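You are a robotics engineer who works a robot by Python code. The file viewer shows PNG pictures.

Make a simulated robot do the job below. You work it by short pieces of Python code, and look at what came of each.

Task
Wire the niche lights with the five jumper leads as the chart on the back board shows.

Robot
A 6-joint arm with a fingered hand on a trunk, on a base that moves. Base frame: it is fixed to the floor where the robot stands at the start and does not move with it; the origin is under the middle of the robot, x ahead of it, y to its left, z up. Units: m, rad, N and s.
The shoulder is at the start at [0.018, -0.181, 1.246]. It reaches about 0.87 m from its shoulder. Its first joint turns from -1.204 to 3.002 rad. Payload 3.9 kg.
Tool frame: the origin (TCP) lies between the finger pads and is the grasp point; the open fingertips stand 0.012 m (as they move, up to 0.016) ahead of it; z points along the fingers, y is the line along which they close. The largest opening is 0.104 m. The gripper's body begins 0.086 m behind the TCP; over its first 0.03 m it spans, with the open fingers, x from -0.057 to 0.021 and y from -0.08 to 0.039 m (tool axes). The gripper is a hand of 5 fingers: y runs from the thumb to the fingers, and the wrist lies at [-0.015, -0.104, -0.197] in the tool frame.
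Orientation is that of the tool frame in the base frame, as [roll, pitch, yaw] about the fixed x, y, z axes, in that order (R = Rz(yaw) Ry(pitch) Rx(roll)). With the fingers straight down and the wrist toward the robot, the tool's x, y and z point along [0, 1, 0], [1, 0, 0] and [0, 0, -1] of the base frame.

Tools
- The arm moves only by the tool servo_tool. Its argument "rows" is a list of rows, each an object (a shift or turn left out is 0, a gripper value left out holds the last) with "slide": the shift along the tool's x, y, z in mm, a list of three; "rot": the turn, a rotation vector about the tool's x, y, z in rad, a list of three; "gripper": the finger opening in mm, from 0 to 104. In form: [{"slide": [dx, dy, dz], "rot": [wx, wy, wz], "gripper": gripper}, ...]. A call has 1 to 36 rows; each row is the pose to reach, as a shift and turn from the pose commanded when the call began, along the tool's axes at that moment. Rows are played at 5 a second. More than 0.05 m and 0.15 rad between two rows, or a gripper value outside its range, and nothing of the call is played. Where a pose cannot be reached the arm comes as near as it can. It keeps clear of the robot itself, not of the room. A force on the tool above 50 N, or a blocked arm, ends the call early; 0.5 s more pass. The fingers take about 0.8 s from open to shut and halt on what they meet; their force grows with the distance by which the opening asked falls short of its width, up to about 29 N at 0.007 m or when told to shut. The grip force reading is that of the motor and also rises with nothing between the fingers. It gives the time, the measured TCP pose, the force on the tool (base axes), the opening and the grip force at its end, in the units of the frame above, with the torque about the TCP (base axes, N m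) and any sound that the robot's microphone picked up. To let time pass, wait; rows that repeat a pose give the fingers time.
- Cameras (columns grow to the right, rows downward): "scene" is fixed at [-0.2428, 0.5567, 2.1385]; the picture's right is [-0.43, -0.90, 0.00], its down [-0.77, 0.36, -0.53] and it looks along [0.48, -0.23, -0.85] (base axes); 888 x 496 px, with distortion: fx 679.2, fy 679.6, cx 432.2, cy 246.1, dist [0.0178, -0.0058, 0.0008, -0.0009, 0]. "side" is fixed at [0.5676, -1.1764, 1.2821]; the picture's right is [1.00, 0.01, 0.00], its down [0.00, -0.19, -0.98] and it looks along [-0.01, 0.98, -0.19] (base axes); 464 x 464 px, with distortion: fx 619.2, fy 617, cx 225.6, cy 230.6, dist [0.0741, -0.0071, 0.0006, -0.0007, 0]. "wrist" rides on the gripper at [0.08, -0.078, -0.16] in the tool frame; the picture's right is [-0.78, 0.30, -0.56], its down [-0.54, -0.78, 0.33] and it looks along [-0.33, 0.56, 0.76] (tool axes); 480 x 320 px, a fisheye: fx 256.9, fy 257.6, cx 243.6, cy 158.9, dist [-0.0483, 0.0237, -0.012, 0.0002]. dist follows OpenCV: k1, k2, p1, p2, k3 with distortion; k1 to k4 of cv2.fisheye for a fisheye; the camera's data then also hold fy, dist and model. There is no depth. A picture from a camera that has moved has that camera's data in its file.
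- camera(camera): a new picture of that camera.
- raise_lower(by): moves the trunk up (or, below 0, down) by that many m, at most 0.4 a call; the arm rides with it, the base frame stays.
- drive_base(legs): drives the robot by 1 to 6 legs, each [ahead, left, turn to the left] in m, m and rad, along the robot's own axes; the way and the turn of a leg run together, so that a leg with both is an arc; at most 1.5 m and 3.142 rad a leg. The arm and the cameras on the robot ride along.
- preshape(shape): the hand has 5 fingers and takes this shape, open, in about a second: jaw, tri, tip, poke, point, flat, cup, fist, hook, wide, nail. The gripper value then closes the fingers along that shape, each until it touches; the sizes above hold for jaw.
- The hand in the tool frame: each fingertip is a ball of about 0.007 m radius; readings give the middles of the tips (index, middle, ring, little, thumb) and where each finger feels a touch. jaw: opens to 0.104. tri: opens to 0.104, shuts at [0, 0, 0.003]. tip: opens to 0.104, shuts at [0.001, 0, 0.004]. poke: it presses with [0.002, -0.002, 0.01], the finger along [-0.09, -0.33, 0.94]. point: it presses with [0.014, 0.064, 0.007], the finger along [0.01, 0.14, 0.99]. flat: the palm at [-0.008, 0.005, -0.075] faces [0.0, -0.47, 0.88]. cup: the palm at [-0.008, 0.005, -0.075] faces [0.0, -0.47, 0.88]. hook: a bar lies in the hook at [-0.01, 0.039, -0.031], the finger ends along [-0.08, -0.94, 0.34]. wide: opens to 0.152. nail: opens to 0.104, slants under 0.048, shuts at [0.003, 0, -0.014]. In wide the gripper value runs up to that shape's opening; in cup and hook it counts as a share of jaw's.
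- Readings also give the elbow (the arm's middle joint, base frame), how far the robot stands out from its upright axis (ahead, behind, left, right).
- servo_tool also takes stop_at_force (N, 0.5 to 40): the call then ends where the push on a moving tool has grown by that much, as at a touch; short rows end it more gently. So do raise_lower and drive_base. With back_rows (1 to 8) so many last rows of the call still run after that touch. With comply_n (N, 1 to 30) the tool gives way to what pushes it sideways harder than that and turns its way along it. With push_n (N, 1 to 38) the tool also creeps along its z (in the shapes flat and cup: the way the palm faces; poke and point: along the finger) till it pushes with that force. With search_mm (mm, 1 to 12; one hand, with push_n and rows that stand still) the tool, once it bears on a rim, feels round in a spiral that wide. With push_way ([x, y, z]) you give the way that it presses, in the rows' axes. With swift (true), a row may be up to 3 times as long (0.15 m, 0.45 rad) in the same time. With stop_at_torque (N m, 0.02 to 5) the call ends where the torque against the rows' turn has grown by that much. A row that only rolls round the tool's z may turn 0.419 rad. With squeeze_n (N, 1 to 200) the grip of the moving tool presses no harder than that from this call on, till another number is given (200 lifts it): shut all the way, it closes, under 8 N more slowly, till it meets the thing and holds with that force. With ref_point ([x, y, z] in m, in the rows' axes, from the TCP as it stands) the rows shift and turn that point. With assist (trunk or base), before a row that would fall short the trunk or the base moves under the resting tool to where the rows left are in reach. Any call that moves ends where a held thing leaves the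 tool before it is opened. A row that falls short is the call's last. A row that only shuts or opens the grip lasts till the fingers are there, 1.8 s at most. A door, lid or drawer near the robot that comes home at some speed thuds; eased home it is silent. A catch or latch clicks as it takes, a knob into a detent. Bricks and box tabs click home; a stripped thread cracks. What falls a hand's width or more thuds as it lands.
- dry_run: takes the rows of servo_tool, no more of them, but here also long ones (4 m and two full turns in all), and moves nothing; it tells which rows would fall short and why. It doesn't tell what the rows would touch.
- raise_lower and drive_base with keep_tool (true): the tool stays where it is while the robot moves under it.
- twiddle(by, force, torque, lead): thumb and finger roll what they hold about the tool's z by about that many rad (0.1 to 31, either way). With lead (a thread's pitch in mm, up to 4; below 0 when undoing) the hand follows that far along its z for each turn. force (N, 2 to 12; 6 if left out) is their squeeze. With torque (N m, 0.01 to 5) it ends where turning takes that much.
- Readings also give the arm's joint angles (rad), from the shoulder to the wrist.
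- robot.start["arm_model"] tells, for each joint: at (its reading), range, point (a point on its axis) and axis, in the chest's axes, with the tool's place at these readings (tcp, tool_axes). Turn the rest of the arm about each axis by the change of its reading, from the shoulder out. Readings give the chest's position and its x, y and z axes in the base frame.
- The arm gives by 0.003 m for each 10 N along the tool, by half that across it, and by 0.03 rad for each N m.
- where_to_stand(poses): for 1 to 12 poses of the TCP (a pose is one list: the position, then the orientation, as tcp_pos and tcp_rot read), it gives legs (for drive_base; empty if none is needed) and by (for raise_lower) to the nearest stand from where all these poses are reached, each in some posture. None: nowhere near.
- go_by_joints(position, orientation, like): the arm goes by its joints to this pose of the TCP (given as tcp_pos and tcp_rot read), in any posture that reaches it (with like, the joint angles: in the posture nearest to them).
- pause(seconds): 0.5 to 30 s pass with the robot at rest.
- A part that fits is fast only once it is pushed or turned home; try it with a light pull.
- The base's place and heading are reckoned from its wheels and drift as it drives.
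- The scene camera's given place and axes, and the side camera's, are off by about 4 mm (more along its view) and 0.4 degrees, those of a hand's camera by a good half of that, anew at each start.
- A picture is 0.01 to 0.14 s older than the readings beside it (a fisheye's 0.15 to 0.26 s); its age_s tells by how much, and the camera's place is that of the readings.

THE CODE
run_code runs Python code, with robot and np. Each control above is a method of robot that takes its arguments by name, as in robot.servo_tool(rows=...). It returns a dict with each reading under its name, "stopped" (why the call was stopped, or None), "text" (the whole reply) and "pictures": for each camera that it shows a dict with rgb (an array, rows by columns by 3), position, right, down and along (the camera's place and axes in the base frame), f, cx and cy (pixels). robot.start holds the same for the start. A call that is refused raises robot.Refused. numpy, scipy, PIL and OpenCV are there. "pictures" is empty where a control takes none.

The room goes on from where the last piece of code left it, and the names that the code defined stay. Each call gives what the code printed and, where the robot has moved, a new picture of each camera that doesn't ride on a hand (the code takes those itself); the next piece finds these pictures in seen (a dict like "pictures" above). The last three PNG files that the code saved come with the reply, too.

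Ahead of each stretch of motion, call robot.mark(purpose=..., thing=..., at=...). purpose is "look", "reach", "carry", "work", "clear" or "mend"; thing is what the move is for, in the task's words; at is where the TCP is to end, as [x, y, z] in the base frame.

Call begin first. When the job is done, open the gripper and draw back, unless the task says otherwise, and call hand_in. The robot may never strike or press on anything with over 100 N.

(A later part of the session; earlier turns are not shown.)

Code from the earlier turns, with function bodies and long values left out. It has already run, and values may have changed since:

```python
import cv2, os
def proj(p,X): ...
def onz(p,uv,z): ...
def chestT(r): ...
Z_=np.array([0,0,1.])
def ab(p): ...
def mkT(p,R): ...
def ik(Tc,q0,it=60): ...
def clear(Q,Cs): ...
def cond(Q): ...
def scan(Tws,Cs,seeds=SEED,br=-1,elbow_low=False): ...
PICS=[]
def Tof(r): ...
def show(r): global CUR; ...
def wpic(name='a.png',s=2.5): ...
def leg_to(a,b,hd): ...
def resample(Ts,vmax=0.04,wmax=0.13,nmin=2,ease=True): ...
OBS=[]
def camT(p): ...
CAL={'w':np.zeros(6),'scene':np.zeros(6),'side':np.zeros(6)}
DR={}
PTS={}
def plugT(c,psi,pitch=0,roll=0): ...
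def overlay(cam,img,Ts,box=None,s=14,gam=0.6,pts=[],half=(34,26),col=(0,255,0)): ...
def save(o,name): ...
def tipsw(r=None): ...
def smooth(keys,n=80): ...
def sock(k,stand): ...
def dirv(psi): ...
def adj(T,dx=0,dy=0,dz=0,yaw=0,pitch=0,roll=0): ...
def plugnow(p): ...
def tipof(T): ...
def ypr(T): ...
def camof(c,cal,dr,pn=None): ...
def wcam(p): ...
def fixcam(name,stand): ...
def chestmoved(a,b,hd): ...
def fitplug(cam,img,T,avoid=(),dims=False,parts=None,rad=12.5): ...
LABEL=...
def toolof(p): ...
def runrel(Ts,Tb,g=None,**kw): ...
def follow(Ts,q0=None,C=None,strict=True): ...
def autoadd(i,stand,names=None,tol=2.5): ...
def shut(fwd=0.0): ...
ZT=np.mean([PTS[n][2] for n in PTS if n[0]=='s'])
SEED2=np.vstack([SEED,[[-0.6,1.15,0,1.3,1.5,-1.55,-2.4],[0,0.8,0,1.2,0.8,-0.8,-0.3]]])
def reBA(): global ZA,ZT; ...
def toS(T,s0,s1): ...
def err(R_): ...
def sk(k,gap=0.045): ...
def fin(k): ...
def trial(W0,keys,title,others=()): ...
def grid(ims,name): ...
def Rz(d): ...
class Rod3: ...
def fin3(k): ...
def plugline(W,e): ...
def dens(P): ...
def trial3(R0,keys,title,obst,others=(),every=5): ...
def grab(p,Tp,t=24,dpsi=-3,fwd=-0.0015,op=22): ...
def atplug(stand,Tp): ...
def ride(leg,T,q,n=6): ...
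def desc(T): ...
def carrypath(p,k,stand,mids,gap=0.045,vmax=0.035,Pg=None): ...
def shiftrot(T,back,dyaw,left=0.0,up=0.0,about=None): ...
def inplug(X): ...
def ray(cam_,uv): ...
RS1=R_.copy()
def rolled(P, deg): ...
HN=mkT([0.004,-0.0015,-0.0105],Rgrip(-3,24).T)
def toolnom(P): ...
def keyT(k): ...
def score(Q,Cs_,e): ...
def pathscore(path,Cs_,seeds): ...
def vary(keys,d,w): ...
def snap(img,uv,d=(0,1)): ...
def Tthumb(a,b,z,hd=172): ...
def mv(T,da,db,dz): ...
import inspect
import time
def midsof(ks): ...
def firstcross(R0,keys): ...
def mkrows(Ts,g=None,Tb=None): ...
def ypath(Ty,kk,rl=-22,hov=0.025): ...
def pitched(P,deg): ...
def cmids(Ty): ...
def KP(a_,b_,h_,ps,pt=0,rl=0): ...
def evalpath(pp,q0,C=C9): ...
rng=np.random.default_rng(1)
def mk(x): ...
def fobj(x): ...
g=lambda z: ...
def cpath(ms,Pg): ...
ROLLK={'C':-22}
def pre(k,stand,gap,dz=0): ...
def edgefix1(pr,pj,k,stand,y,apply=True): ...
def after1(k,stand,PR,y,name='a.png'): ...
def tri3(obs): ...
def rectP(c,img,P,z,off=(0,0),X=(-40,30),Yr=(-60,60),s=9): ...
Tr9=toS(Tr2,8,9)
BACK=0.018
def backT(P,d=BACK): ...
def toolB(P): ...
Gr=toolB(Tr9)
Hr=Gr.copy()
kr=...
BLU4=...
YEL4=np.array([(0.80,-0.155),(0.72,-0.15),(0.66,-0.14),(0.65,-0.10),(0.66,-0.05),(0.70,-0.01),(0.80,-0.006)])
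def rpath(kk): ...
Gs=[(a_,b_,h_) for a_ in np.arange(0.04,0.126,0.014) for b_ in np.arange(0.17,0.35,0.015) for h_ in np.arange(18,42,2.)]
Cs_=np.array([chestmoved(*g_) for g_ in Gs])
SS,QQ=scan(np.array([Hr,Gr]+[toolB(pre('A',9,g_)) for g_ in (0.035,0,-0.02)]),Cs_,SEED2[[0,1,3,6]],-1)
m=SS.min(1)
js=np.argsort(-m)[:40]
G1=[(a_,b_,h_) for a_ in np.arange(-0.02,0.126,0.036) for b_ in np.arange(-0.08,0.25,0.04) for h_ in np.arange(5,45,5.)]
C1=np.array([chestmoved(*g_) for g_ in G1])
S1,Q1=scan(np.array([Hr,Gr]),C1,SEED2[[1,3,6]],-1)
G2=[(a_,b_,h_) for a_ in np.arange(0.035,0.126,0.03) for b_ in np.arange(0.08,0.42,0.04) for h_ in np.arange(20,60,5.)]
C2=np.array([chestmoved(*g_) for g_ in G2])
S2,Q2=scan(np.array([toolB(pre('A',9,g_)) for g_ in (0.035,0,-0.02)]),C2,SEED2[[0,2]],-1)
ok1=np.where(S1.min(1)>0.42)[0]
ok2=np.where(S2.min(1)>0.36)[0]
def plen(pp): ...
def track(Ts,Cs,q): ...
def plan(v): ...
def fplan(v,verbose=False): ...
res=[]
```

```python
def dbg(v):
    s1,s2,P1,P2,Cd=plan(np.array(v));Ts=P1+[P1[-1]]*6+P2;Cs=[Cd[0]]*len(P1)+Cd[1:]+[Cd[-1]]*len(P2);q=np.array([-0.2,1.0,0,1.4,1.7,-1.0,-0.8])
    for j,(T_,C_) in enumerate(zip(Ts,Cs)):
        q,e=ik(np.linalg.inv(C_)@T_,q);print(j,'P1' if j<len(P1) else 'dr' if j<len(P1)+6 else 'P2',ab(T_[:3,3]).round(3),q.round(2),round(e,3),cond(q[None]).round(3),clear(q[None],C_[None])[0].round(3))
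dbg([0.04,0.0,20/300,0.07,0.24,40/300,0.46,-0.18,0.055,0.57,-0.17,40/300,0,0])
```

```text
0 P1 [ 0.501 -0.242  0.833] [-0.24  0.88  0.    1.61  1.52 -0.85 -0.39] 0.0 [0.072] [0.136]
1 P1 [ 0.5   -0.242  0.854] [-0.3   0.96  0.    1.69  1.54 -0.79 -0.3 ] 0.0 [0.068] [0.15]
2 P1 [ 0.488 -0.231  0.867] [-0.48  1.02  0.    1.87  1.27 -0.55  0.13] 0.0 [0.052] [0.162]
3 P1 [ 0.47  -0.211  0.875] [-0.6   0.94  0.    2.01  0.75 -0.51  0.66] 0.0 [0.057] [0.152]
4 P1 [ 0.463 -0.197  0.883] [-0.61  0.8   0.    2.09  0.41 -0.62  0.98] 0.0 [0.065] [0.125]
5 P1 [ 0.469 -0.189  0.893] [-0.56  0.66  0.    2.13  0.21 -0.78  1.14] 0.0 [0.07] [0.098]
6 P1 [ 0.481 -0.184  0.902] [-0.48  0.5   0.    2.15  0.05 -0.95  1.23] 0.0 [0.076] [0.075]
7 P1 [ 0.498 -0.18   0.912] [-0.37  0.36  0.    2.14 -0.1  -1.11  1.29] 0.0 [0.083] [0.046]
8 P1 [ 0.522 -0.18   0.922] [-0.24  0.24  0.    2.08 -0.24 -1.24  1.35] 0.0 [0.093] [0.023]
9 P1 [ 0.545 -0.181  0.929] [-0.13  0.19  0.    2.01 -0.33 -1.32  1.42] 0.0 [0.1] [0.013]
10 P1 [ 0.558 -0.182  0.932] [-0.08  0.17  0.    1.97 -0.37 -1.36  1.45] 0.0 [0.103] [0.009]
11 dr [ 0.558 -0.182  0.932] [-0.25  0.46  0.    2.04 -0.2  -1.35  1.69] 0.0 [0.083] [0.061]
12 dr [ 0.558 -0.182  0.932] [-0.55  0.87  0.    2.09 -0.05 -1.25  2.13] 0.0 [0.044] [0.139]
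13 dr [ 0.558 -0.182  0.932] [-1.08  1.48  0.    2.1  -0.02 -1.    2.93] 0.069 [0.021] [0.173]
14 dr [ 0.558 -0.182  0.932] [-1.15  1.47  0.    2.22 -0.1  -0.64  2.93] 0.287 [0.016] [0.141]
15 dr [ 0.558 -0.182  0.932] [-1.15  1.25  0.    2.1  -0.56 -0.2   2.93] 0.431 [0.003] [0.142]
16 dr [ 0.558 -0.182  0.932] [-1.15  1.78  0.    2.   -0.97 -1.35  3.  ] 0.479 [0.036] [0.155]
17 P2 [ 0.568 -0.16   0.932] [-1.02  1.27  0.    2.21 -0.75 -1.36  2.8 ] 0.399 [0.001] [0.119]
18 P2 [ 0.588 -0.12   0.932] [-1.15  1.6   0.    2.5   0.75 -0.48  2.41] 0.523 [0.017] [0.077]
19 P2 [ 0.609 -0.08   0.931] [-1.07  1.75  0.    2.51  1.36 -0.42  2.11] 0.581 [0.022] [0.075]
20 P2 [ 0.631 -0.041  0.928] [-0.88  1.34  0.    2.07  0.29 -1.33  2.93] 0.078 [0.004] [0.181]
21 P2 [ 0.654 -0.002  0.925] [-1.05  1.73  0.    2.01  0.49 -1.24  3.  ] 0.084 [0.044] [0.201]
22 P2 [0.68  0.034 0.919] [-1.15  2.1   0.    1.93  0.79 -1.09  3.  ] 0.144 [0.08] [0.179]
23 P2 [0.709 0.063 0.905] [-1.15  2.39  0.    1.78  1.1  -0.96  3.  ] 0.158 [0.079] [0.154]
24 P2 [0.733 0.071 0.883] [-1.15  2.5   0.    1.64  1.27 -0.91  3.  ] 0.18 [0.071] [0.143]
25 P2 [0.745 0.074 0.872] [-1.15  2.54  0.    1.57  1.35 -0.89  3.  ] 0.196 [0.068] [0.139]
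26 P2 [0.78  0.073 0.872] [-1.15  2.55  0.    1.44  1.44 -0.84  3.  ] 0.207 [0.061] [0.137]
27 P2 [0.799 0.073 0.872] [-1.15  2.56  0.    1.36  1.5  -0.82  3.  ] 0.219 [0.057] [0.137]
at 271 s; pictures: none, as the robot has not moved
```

```python
def plan(v):
    s1=(v[0],v[1],v[2]*300);s2=(v[3],v[4],v[5]*300)
    K1=KP(v[6],v[7],v[8],92,0,v[12]*200);M=KP(v[9],v[10],0.115,v[11]*300,0,v[13]*200)
    k1=Gr.copy();k1[2,3]+=0.02
    P1=[Gr]+resample(smooth([Gr,k1,toolB(K1),toolB(M)]),vmax=0.05,wmax=0.22)
    Cd=[chestmoved(*(np.array(s1)*(1-f)+np.array(s2)*f)) for f in np.linspace(0,1,4)]
    RD=[C_@np.linalg.inv(Cd[0])@P1[-1] for C_ in Cd]
    Te=toolB(pre('A',9,0.035));Tm=toolB(pre('A',9,0.07,0.025))
    P2=resample(smooth([RD[-1],Tm,Te]),vmax=0.06,wmax=0.22)+[toolB(pre('A',9,g_)) for g_ in (0,-0.02)]
    return s1,s2,P1,P2,Cd,RD
def fplan(v,verbose=False):
    if v[0]>0.12 or v[3]>0.12 or v[8]<0.045 or abs(v[12])>0.06 or abs(v[13])>0.06: return -9
    s1,s2,P1,P2,Cd,RD=plan(v);Ts=P1+P2;Cs=[Cd[0]]*len(P1)+[Cd[-1]]*len(P2)
    Qs=track(Ts,Cs,np.array([-0.2,1.0,0,1.4,1.7,-1.0,-0.8]))
    if Qs is None: return -2
    s=score(Qs,np.array(Cs),np.zeros(len(Qs)))
    if np.abs(np.diff(Qs,axis=0)).max()>0.7: return -1.5
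    L=plen(P1)+plen(RD)+plen([RD[-1]]+P2);B=np.hypot(s1[0]-0.054,s1[1]+0.011)+np.hypot(s2[0]-s1[0],s2[1]-s1[1])+0.004*(abs(47.6-s1[2])+abs(s2[2]-s1[2]))
    turn=max(0,-(ypr(RD[0]@HN)[0]-25))*0.004
    if verbose: print(np.round(s1,3),np.round(s2,3),'len',round(L,3),'base',round(B,3),'ride',[(ab(T_[:3,3])[:2].round(3).tolist(),round(ypr(T_@HN)[0]-25)) for T_ in (RD[0],RD[-1])],'\n',s.round(2))
    return min(s.min(),0.40)-0.5*L-0.15*B-turn
res=[]
for v0 in ([0.04,0.0,20/300,0.07,0.22,40/300,0.465,-0.19,0.055,0.55,-0.29,15/300,0,0],[0.02,0.08,24/300,0.07,0.26,38/300,0.45,-0.10,0.055,0.54,-0.2,15/300,0,0]):
    v=np.array(v0);best=fplan(v);t0=time.time();n=0
    while time.time()-t0<27:
        y_=v+rng.normal(size=14)*0.011*(rng.random(14)<0.3);f_=fplan(y_);n+=1
        if f_>best: v,best=y_,f_
    print(n,best,v.round(3));fplan(v,True);res.append(v)
```

```text
247 -0.08483755403280671 [ 0.017 -0.01   0.084  0.06   0.211  0.127  0.51  -0.224  0.05   0.576 -0.256  0.102  0.033  0.012]
[ 0.017 -0.01  25.058] [ 0.06   0.211 38.206] len 0.67 base 0.404 ride [([0.562, -0.266], 30), ([0.649, 0.085], 44)] 
 [0.63 0.56 0.34 0.35 0.35 0.44 0.56 0.53 0.52 0.54 0.56 0.5  0.39 0.33 0.31 0.34 0.35 0.44 0.31]
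234 -0.09502724993635374 [ 0.002  0.083  0.076  0.063  0.24   0.12   0.499 -0.12   0.046  0.596 -0.208  0.035 -0.022 -0.039]
[ 0.002  0.083 22.818] [ 0.063  0.24  35.962] len 0.725 base 0.428 ride [([0.579, -0.211], 11), ([0.692, 0.085], 24)] 
 [0.59 0.58 0.51 0.53 0.63 0.59 0.56 0.55 0.55 0.59 0.52 0.43 0.4  0.36 0.34 0.33 0.35 0.37 0.44 0.34]
at 271 s; pictures: none, as the robot has not moved
```

```python
v=res[0].copy();best=fplan(v);t0=time.time();n=0
while time.time()-t0<45:
    y_=v+rng.normal(size=14)*0.008*(rng.random(14)<0.3);f_=fplan(y_);n+=1
    if f_>best: v,best=y_,f_
print(n,best,v.round(3));fplan(v,True);VB=v.copy()
s1,s2,P1,P2,Cd,RD=plan(v)
def keyof(T_):
    P_=T_@HN@mkT([BACK,0,0],np.eye(3));h_=ypr(P_)[0]-25;return (*ab(P_[:3,3])[:2],P_[2,3]-ZT,h_)
kk=[keyof(T_) for T_ in P1[1::2]+RD+P2[:-2]]
im,R_=trial3(RS1,kk+fin3('A')[1:],'ride',{'y':np.c_[YEL4,np.zeros(len(YEL4))]},others=[BLU4,YEL4]);save(im,'a.png')
print(np.round(kk,3))
```

```text
401 -0.07493822632128579 [-0.001  0.     0.084  0.061  0.212  0.127  0.524 -0.233  0.048  0.598 -0.265  0.102  0.049  0.031]
[-0.001  0.    25.058] [ 0.061  0.212 38.206] len 0.665 base 0.419 ride [([0.584, -0.276], 31), ([0.694, 0.076], 44)] 
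 [0.67 0.63 0.37 0.33 0.34 0.44 0.63 0.67 0.67 0.68 0.64 0.55 0.42 0.35 0.32 0.34 0.36 0.44 0.33]
ride gaps mm {'y': 29} free end [ 0.797 -0.273  0.045] -2
[[  0.489  -0.229   0.027 125.8  ]
 [  0.511  -0.23    0.042 102.8  ]
 [  0.539  -0.238   0.06   79.4  ]
 [  0.568  -0.249   0.085  55.6  ]
 [  0.593  -0.262   0.11   34.8  ]
 [  0.598  -0.265   0.115  30.7  ]
 [  0.637  -0.148   0.115  35.1  ]
 [  0.673  -0.029   0.115  39.4  ]
 [  0.704   0.09    0.115  43.8  ]
 [  0.706   0.089   0.111  37.4  ]
 [  0.711   0.086   0.101  25.7  ]
 [  0.717   0.082   0.089  14.   ]
 [  0.724   0.078   0.075   2.3  ]
 [  0.745   0.076   0.055  -1.6  ]
 [  0.762   0.076   0.045  -1.6  ]]
at 271 s; pictures: a.png
```

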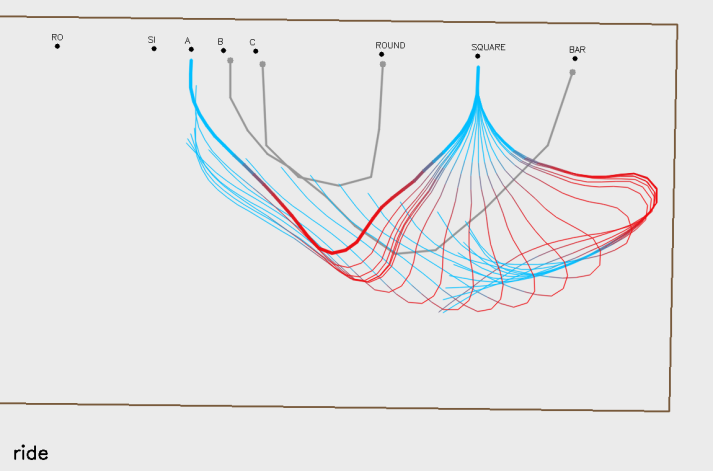

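```python
ST=(0.0,0.0,25.0);Mv=chestT(CUR)@np.linalg.inv(chestmoved(*ST))
Hh=toolB(plugT(Tr9[:3,3]+[0,0,0.052],ypr(Tr9)[0]));Hn=Mv@Hh
print(np.round(keyof(Hn),3))
Tn=Tof(CUR);Pc=Tn@HN;up=Pc[:3,2];fw=dirv(sock('C',9)[1])
k0=Tn.copy();k0[:3,3]+=0.013*up-0.007*fw;k1=Tn.copy();k1[:3,3]+=0.034*up+0.004*Z_-0.022*fw
for keys in ([KP(0.73,-0.02,0.105,22,0,-12),KP(0.66,-0.015,0.10,65,0,-4),KP(0.615,-0.02,0.08,112,0,0)],
             [KP(0.73,-0.02,0.105,22,0,-12),KP(0.655,0.0,0.095,65,0,-4),KP(0.605,0.0,0.075,112,0,0)],
             [KP(0.72,-0.025,0.105,22,0,-12),KP(0.63,-0.015,0.095,65,0,-4),KP(0.58,-0.015,0.075,112,0,0)]):
    path=[k0]+resample(smooth([k0,k1]+[toolB(m) for m in keys]+[Hn]),vmax=0.04)
    Q_=follow(path,strict=False);print(cond(Q_).round(3))
leg=leg_to(*ST);print(leg);ride(leg,Hn,Q_[-1])
```

```text
[  0.594  -0.034   0.057 150.   ]
follow: n 25 err 0.0 margin 0.31 cond 0.022 self 0.066 room 0.089 maxstep 0.49 q_end [-0.37  1.16  0.    1.65  1.78 -0.68 -0.34]
[0.068 0.08  0.094 0.1   0.101 0.099 0.096 0.091 0.086 0.081 0.076 0.071 0.064 0.056 0.048 0.039 0.031 0.025 0.022 0.022 0.024 0.03  0.041 0.051 0.054]
follow: n 25 err 0.0 margin 0.31 cond 0.037 self 0.067 room 0.089 maxstep 0.38 q_end [-0.37  1.16  0.    1.65  1.78 -0.68 -0.34]
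[0.068 0.08  0.094 0.1   0.101 0.099 0.096 0.093 0.09  0.087 0.083 0.08  0.075 0.071 0.066 0.061 0.055 0.049 0.044 0.039 0.037 0.037 0.044 0.052 0.054]
follow: n 25 err 0.0 margin 0.3 cond 0.02 self 0.068 room 0.089 maxstep 0.53 q_end [-0.37  1.16  0.    1.65  1.78 -0.68 -0.34]
[0.068 0.08  0.094 0.1   0.099 0.096 0.092 0.087 0.082 0.077 0.073 0.068 0.062 0.055 0.047 0.038 0.03  0.023 0.02  0.02  0.022 0.026 0.038 0.05  0.054]
[-0.03743244453226087, 0.04159365062102618, -0.39533537400283525]
base [ 0.054 -0.011] tcp [ 0.61  -0.042  0.885] camera [ 0.56  -0.103  1.063] room [0.133]
base [ 0.043 -0.011] tcp [ 0.594 -0.085  0.885] camera [ 0.54  -0.142  1.063] room [0.133]
base [ 0.032 -0.009] tcp [ 0.576 -0.127  0.885] camera [ 0.517 -0.179  1.063] room [0.133]
base [ 0.021 -0.007] tcp [ 0.554 -0.167  0.885] camera [ 0.491 -0.215  1.063] room [0.133]
base [ 0.01  -0.004] tcp [ 0.529 -0.205  0.885] camera [ 0.463 -0.248  1.063] room [0.133]
base [-0. -0.] tcp [ 0.501 -0.242  0.885] camera [ 0.432 -0.279  1.063] room [0.133]
at 271 s; pictures: none, as the robot has not moved
```

```python
Hh=toolB(plugT(Tr9[:3,3]+[0,0,0.064],ypr(Tr9)[0]));Hn=Mv@Hh
keys=[KP(0.73,-0.012,0.105,22,0,-12),KP(0.665,0.012,0.10,65,0,-2),KP(0.617,0.012,0.084,112,0,2)]
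path=[k0]+resample(smooth([k0,k1]+[toolB(m) for m in keys]+[Hn]),vmax=0.04)
Q_=follow(path,strict=False);print(cond(Q_).round(3))
rows=mkrows(path)
for j,r_ in enumerate(rows): r_['gripper']=22.0
print(robot.dry_run(rows=rows)['text'][:300])
```

```text
follow: n 25 err 0.0 margin 0.31 cond 0.037 self 0.063 room 0.089 maxstep 0.37 q_end [-0.41  1.23  0.    1.68  1.83 -0.63 -0.33]
[0.068 0.08  0.094 0.1   0.102 0.102 0.1   0.098 0.096 0.093 0.09  0.088 0.083 0.078 0.074 0.069 0.063 0.056 0.05  0.043 0.038 0.037 0.041 0.044 0.046]
every row is in reach
fingertips at the last pose, as now bent (base frame): [[0.571, 0.227, 0.91], [0.6, 0.212, 0.948], [0.618, 0.207, 0.947], [0.63, 0.205, 0.947], [0.571, 0.205, 0.912]]
at 271 s; pictures: scene, side
```

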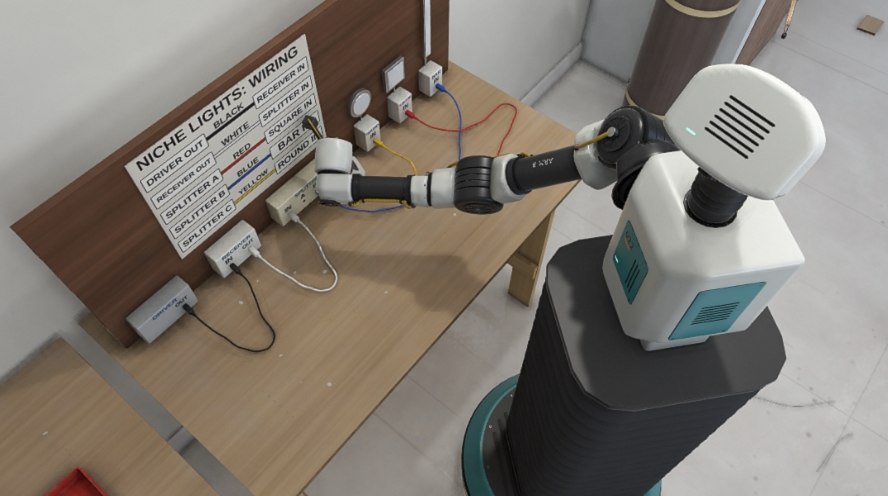

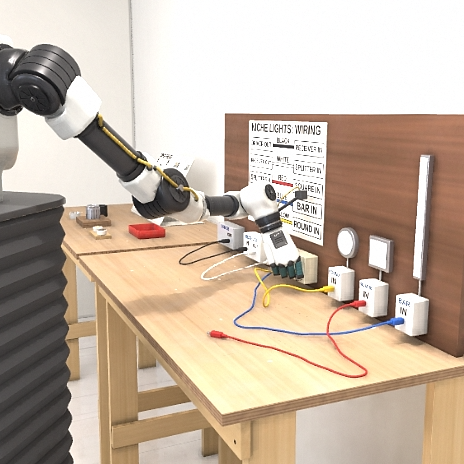

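```python
robot.mark(purpose="clear",thing="second plug of the yellow lead, seated in SPLITTER C",at=[float(x_) for x_ in CUR['tcp_pos']])
r=robot.servo_tool(rows=[{'gripper':21.0}]*2,squeeze_n=14)
robot.mark(purpose="reach",thing="second plug of the red lead",at=[float(x_) for x_ in Gr[:3,3]])
r=robot.servo_tool(rows=rows);show(r)
p=wpic(None);i=len(PICS)-1;autoadd(i,9,tol=3.5)
save(cv2.resize(p['rgb'],None,fx=2.5,fy=2.5,interpolation=cv2.INTER_CUBIC),'b.png')
```

```text
t 279.6 stop None | abz [ 0.6082 -0.0436  0.8986] F abz [ 0.3  0.3 -0.5] open 0.0208 gf 0.0 
   q [-0.44, 1.265, 0.0, 1.714, 1.847, -0.585, -0.311] base [0.0539, 0.0127, 1.268]
    ["joints allow a turn about the tool's z of: [0.0, -1.396]"]
pic 97
97 [('A', [0.4, -0.4], 'ok'), ('s1', [-0.6, -0.4], 'ok'), ('s11', [0.4, -0.4], 'ok'), ('s2', [0.4, -0.5], 'ok'), ('s3', [0.6, -0.5], 'ok'), ('s4', [0.3, -0.4], 'ok'), ('s5', [0.1, -0.3], 'ok'), ('s6', [0.5, -0.6], 'ok')]
at 280 s; pictures: scene, side, b.png
```

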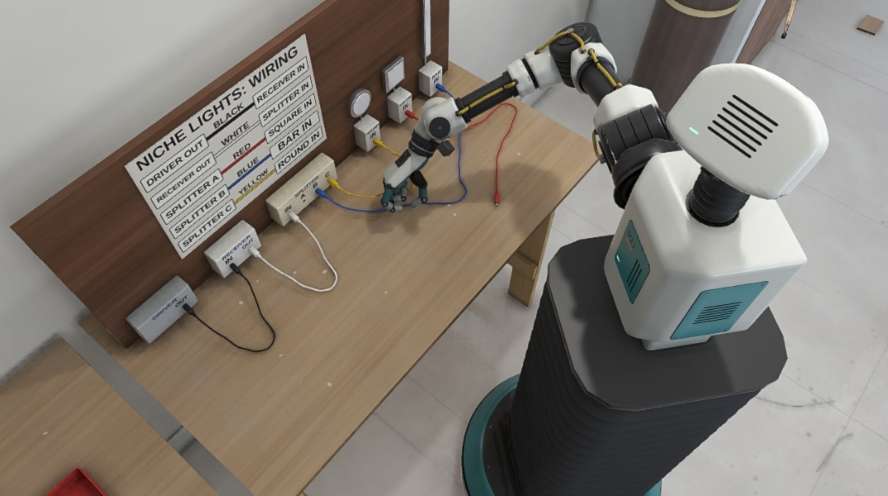

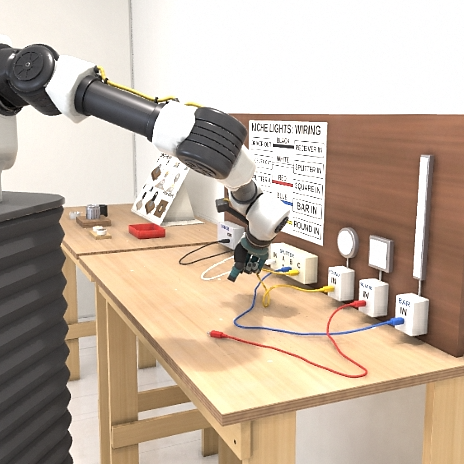

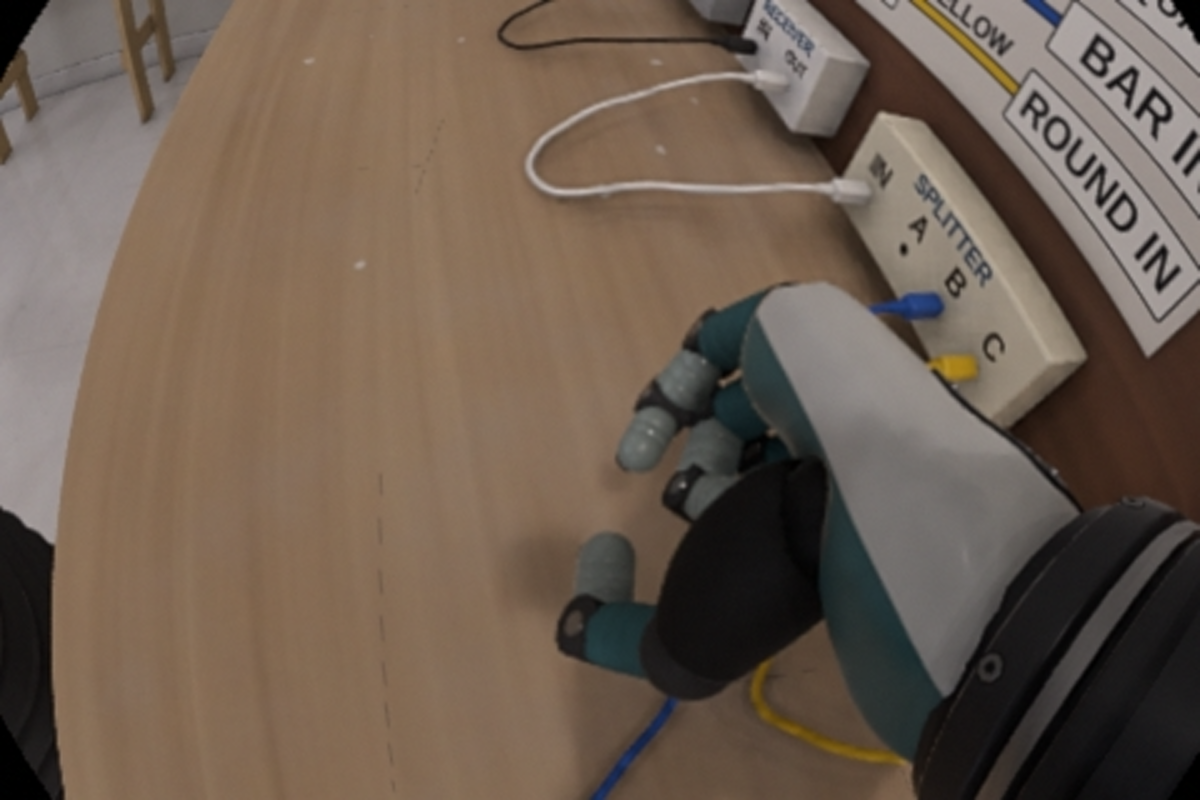

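```python
leg=leg_to(*ST);print(leg)
r=robot.drive_base(legs=[leg]);show(r);print(r['robot x, y, heading'])
p=wpic(None);i=len(PICS)-1
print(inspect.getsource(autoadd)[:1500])
```

```text
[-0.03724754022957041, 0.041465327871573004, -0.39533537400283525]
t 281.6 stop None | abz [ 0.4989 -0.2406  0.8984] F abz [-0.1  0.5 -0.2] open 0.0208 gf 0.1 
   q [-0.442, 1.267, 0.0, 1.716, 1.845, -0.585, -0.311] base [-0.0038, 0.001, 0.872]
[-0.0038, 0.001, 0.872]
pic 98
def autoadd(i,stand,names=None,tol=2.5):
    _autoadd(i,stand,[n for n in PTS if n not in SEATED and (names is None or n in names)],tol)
at 282 s; pictures: scene, side
```

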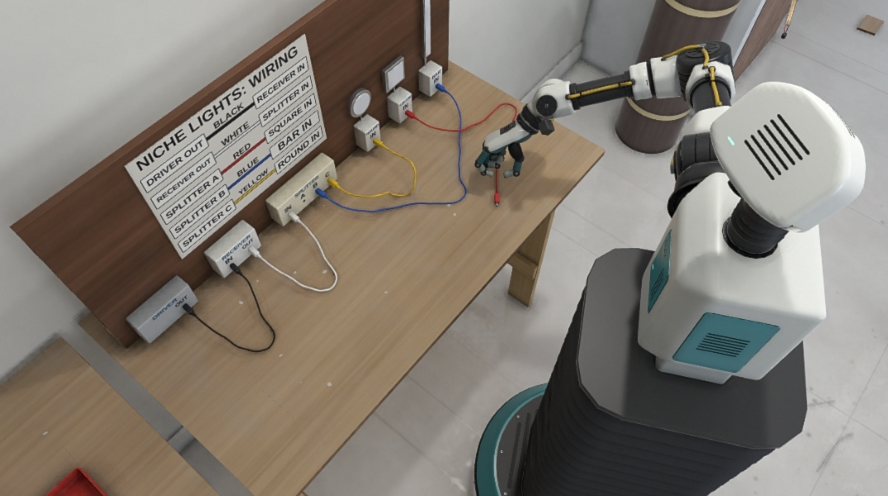

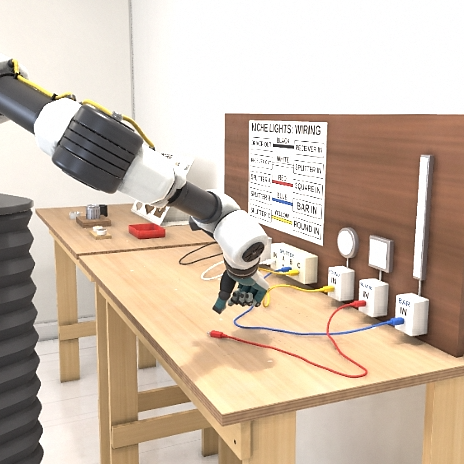

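```python
print({k_:np.round(v_,4).tolist() for k_,v_ in DR.items()} if isinstance(DR,dict) else DR)
SC98=seen['scene']['rgb'].copy();SD98=seen['side']['rgb'].copy()
```

```text
{1: [0.0046, -0.0085, 0.0022], 2: [0.0071, -0.0164, 0.0047], 3: [0.0118, -0.0168, 0.0088], 4: [0.0094, -0.0152, 0.0067], 5: [0.0085, -0.0147, 0.0053], 6: [0.0061, -0.0078, 0.0119], 7: [0.006, -0.0085, 0.011], 8: [0.0028, -0.0007, 0.0122], 9: [0.0039, -0.0026, 0.0154]}
at 282 s; pictures: none, as the robot has not moved
```

```python
autoadd(i,10,tol=6)
reBA();print(np.round(DR[10],4))
cam=wcam(p)
print([(o[1],(proj(camof(i,CAL,DR),PTS[o[1]])-o[2]).round(1).tolist()) for o in OBS if o[0]==i])
Tr=toS(Tr9,9,10)
save(overlay(cam,p['rgb'],[Tr],(160,150,300,280),6,gam=.8,pts=tipsw()[[0,4]]),'a.png')
save(cv2.resize(p['rgb'],None,fx=2.5,fy=2.5,interpolation=cv2.INTER_CUBIC),'b.png')
```

```text
98 [('s1', [-1.0, -2.1], 'ok'), ('s12', [0.4, -0.5], 'ok'), ('s6', [-0.7, -0.2], 'ok'), ('s9', [-0.9, -0.7], 'ok')]
table z 0.8387 socket z 0.8834
[ 0.0049 -0.0012  0.0134]
[('s1', [0.0, 2.1]), ('s12', [-0.6, 0.6]), ('s6', [-0.2, 0.4]), ('s9', [-0.2, 1.0])]
at 282 s; pictures: a.png, b.png
```

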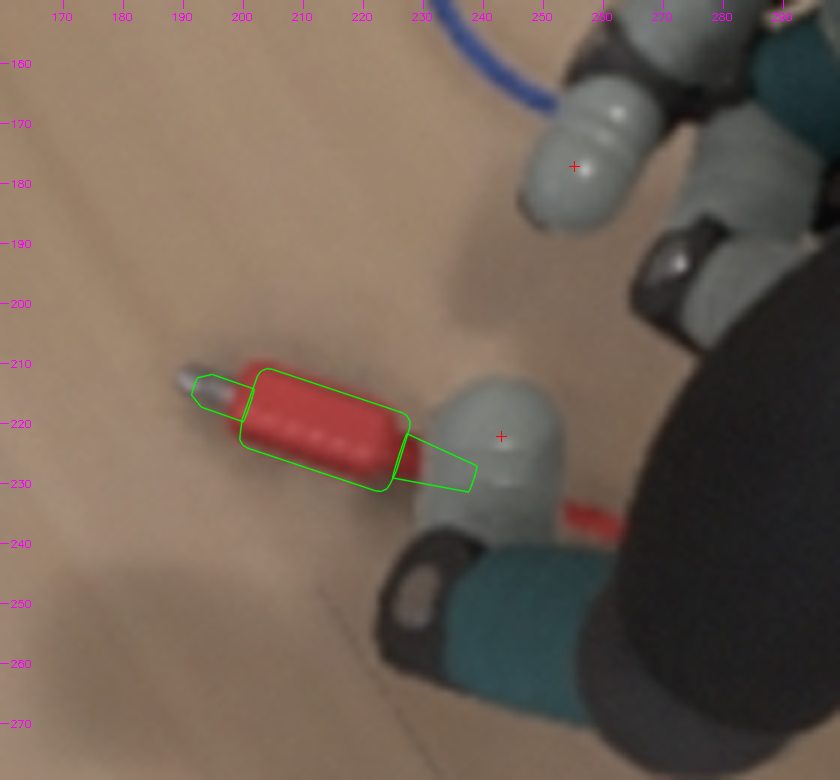

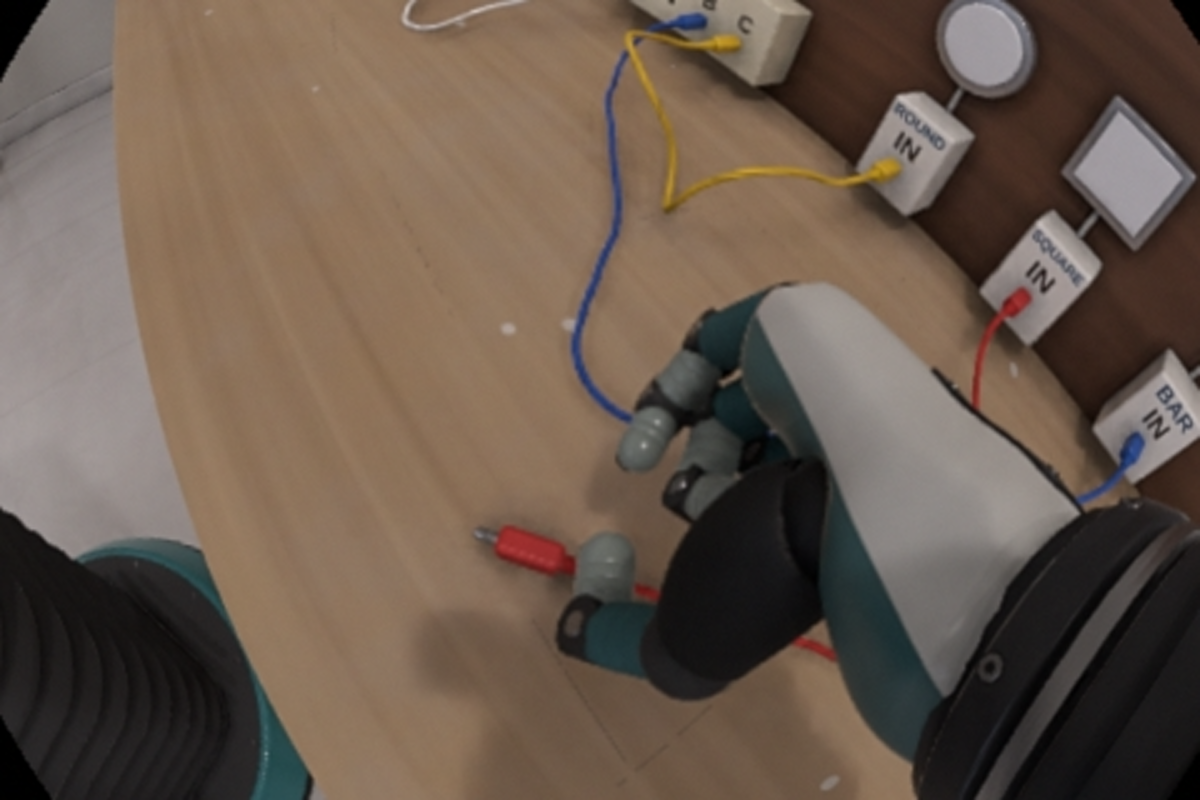

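```python
OBS[:]=[o for o in OBS if not(o[0]==i and o[1]=='s1')];reBA();cam=wcam(p)
Tr=toS(Tr9,9,10);c_=onz(cam,(211.8,220.3),Tr[2,3])
Tp=fitplug(cam,p['rgb'],plugT(c_,ypr(Tr)[0]),proj(cam,tipsw()[[0,4]]),rad=14)
print(ab(Tp[:3,3]),ypr(Tp)[0]-25)
u1=onz(cam,(254,235),ZT+0.004);d_=tipof(Tp)-u1;print('heading by the cord',np.degrees(np.arctan2(d_[1],d_[0]))-25)
save(overlay(cam,p['rgb'],[Tp],(175,195,270,250),10,gam=.8,pts=tipsw()[[0,4]]),'a.png')
```

```text
table z 0.8387 socket z 0.8835
fit [ 1.   -0.12 -1.63] -0.2214
[ 0.4866 -0.2257  0.8439] 124.0
heading by the cord 125.35155901756826
at 282 s; pictures: a.png
```

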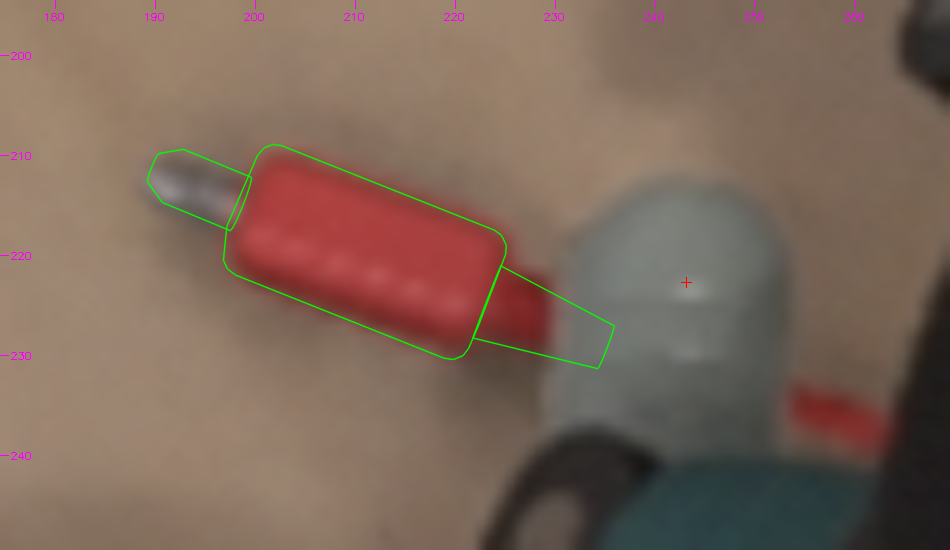

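```python
Tp=adj(Tp,0,0,0,1.6)
robot.mark(purpose="reach",thing="second plug of the red lead",at=[float(x_) for x_ in toolB(Tp)[:3,3]])
r=grab(p,Tp,dpsi=-3,fwd=-0.0205,op=20)
p=wpic(None);i=len(PICS)-1;autoadd(i,10,tol=3.5);cam=wcam(p)
Tq=fitplug(cam,p['rgb'],Tp,proj(cam,tipsw()[[0,4]]),rad=12);T=toolof(p)
print('plug in the pinch frame',((np.linalg.inv(T@HN)@Tq)[:3,3]*1000).round(1),'yaw in hand',round(ypr(Tq)[0]-np.degrees(np.arctan2(T[1,0],T[0,0])),1))
save(overlay(cam,p['rgb'],[Tq],(180,150,290,240),8,gam=.8,pts=tipsw()[[0,4]]),'a.png')
save(rectP(cam,p['rgb'],backT(Tq),2),'b.png')
```

```text
follow: n 10 err 0.0 margin 0.78 cond 0.054 self 0.145 room 0.077 maxstep 0.1 q_end [-0.24  0.93  0.    1.51  1.61 -0.78 -0.4 ]
t 285.2 stop stopped in row 9: the force on the tool changed by as much as was asked; the commanded pose now lies on the row's line, as far along as the tool got | abz [ 0.4993 -0.2385  0.8331] F abz [ 0.8 -0.2  1.7] open 0.0212 gf 0.1 
   q [-0.272, 0.962, 0.0, 1.553, 1.614, -0.752, -0.372] base [-0.0038, 0.001, 0.872]
    ['touch: [-, -, -, -, [-0.0018, -0.0202, -0.0076]]', "joints allow a turn about the tool's z of: [2.269, -1.047]", "stopped in row 9: the force on the tool changed by as much as was asked; the commanded pose now lies on the row's line, as far along as the tool got"]
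tips over table [0.0072 0.0088]
pic 99
99 [('s12', [0.3, 0.6], 'ok'), ('s9', [1.5, 0.4], 'ok')]
fit [-1.37 -0.57 -0.75] -0.2207
plug in the pinch frame [17.2  0.4 -1.3] yaw in hand 1.0
at 285 s; pictures: scene, side, a.png, b.png
```

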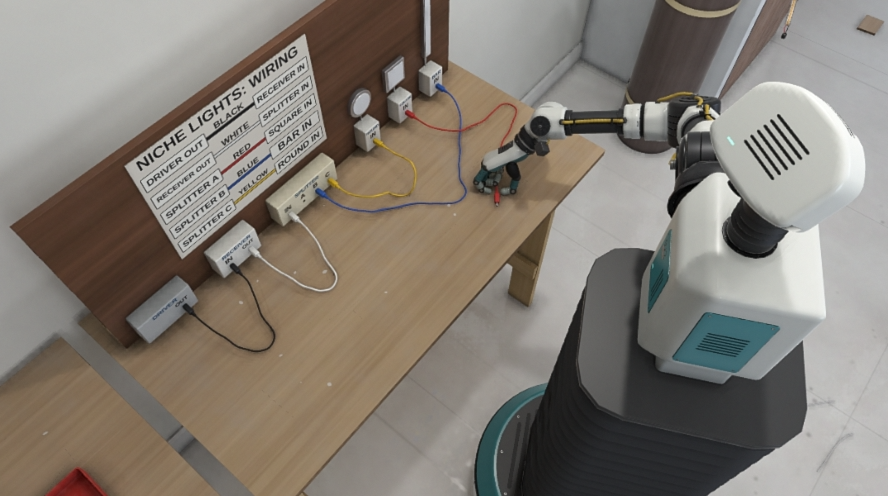

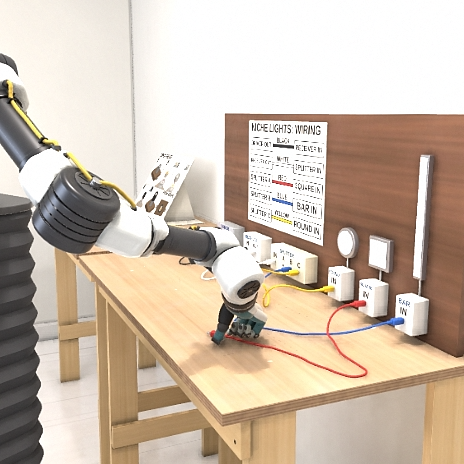

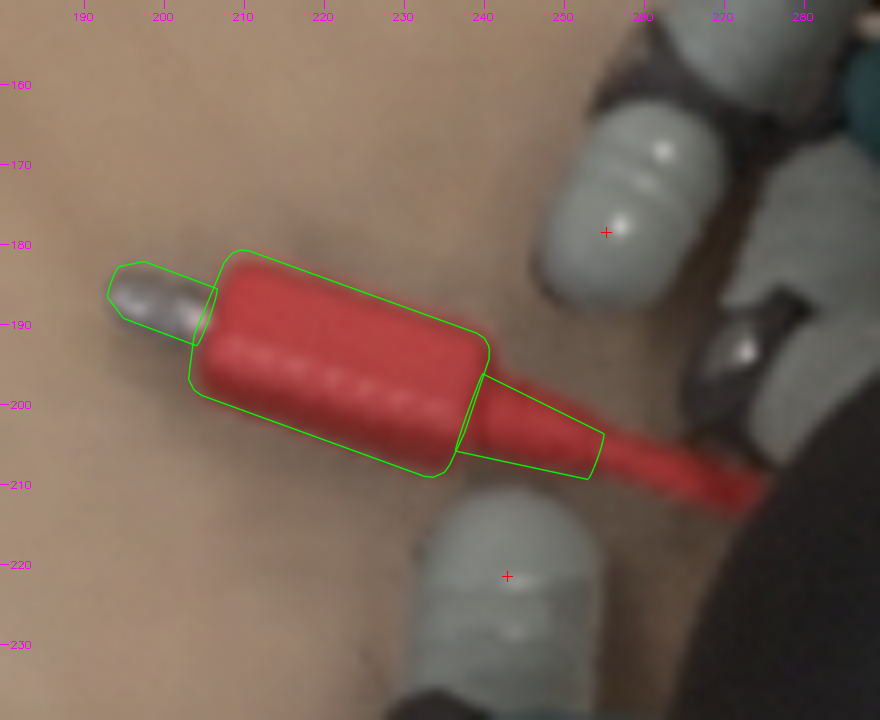

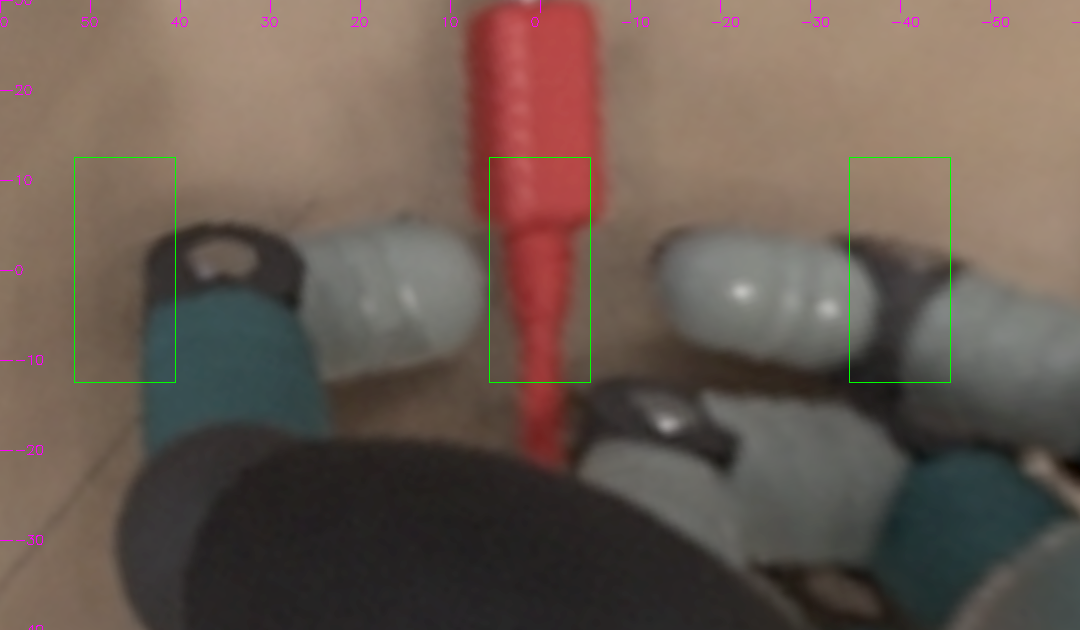

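```python
r=shut(0.0)
p=wpic(None);i=len(PICS)-1;autoadd(i,10,tol=3.5);cam=wcam(p);T=toolof(p)
z=(T@np.r_[0.0022,-0.0019,-0.0107,1])[2];print('axis over table by the pinch',round(z-ZT,4))
Tq2=fitplug(cam,p['rgb'],plugT(onz(cam,proj(wcam(PICS[99]),Tq[:3,3]),z),ypr(Tq)[0]+1.5),proj(cam,tipsw()[[0,4]]),rad=12)
print('plug in the pinch frame',((np.linalg.inv(T@HN)@Tq2)[:3,3]*1000).round(1),'yaw in hand',round(ypr(Tq2)[0]-np.degrees(np.arctan2(T[1,0],T[0,0])),1))
save(overlay(cam,p['rgb'],[Tq2],(180,150,290,240),8,gam=.8,pts=tipsw()[[0,4]]),'a.png')
save(rectP(cam,p['rgb'],backT(Tq2),3),'b.png')
```

```text
t 287.6 stop None | abz [ 0.4994 -0.239   0.8329] F abz [ 0.2 -0.3  3.8] open 0.0039 gf 5.5 
   q [-0.272, 0.96, 0.0, 1.553, 1.602, -0.752, -0.358] base [-0.0038, 0.001, 0.872]
    ['mean force: [0.04, 0.46, 3.6]', 'touch: [[0.004, 0.0061, -0.0068], -, -, -, [0.0046, -0.0079, -0.0081]]', "joints allow a turn about the tool's z of: [2.269, -1.047]"]
[0.0037, 0.0079, -0.0131] [0.003, -0.0131, -0.0148] tips over table [0.0076 0.0089]
pic 100
100 [('s9', [1.3, 0.4], 'ok')]
axis over table by the pinch 0.0058
fit [ 0.12  0.37 -0.86] -0.2141
plug in the pinch frame [17.3  1.1 -0.6] yaw in hand 1.6
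at 288 s; pictures: scene, side, a.png, b.png
```

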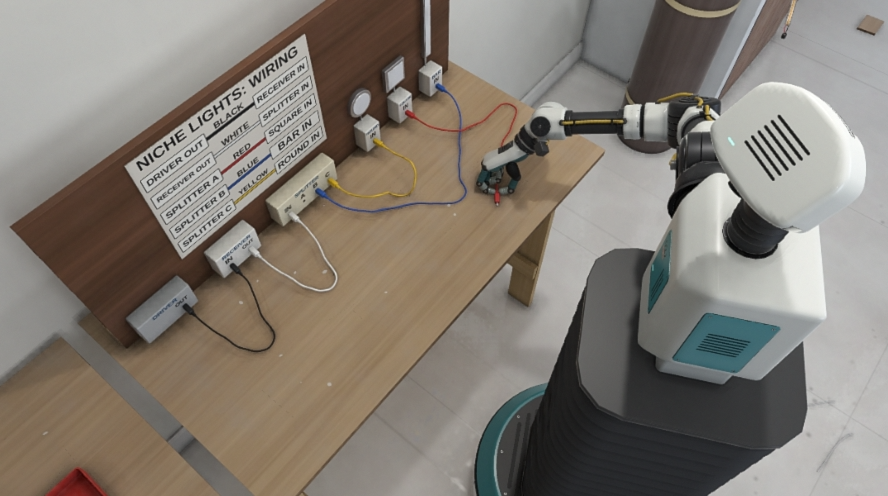

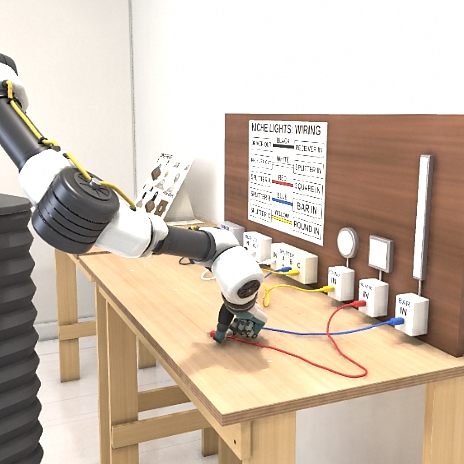

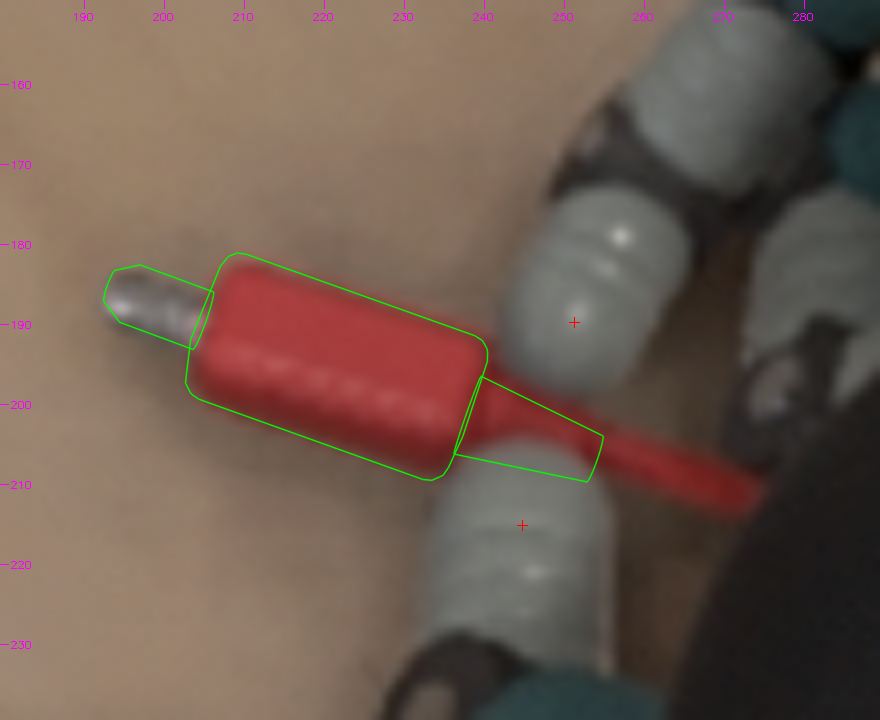

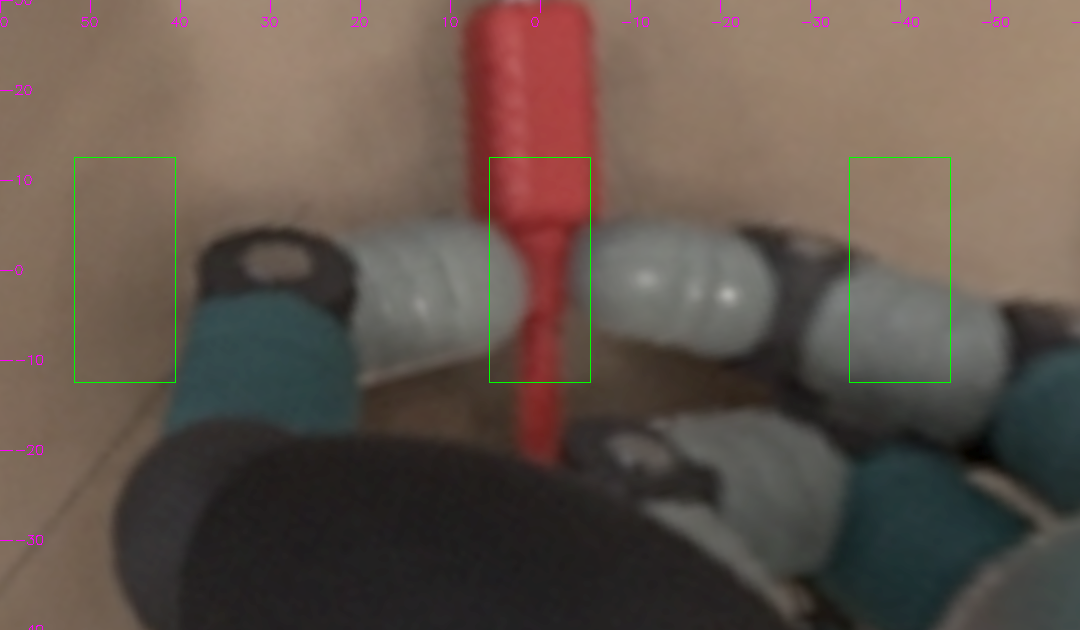

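```python
HC=np.linalg.inv(camT(cam))@Tq2
robot.mark(purpose="carry",thing="second plug of the red lead to "+LABEL['A'],at=[float(x_) for x_ in toolB(pre('A',10,0))[:3,3]])
Tb=toolof(p);pth=[]
for h_ in (0.003,0.010,0.019):
    T_=Tb.copy();T_[2,3]+=h_;pth.append(T_)
r=runrel(pth,Tb,squeeze_n=14)
p=wpic(None);i=len(PICS)-1;autoadd(i,10,tol=3.5);cam=wcam(p)
sd=robot.camera(camera='side')['pictures']['side']['rgb'];Pn=plugnow(p);cd=fixcam('side',10);c_=proj(cd,Pn[:3,3]).astype(int)
save(overlay(cam,p['rgb'],[Pn],(180,150,290,240),8,gam=.8,pts=tipsw()[[0,4]]),'a.png')
save(overlay(cd,sd,[Pn],(c_[0]-16,c_[1]-14,c_[0]+34,c_[1]+20),18,gam=1.2),'b.png')
```

```text
t 288.7 stop None | abz [ 0.4984 -0.2387  0.8529] F abz [-0.1  0.   0.3] open 0.0027 gf 6.0 
   q [-0.321, 1.035, 0.0, 1.616, 1.635, -0.71, -0.304] base [-0.0038, 0.001, 0.872]
    ['touch: [[0.0078, 0.0029, -0.0061], -, -, -, [0.0073, -0.0092, -0.0068]]', "joints allow a turn about the tool's z of: [2.094, -1.222]"]
pic 101
101 [('s12', [0.5, 0.5], 'ok'), ('s6', [0.4, -0.3], 'ok'), ('s9', [0.5, -0.1], 'ok')]
at 289 s; pictures: scene, side, a.png, b.png
```

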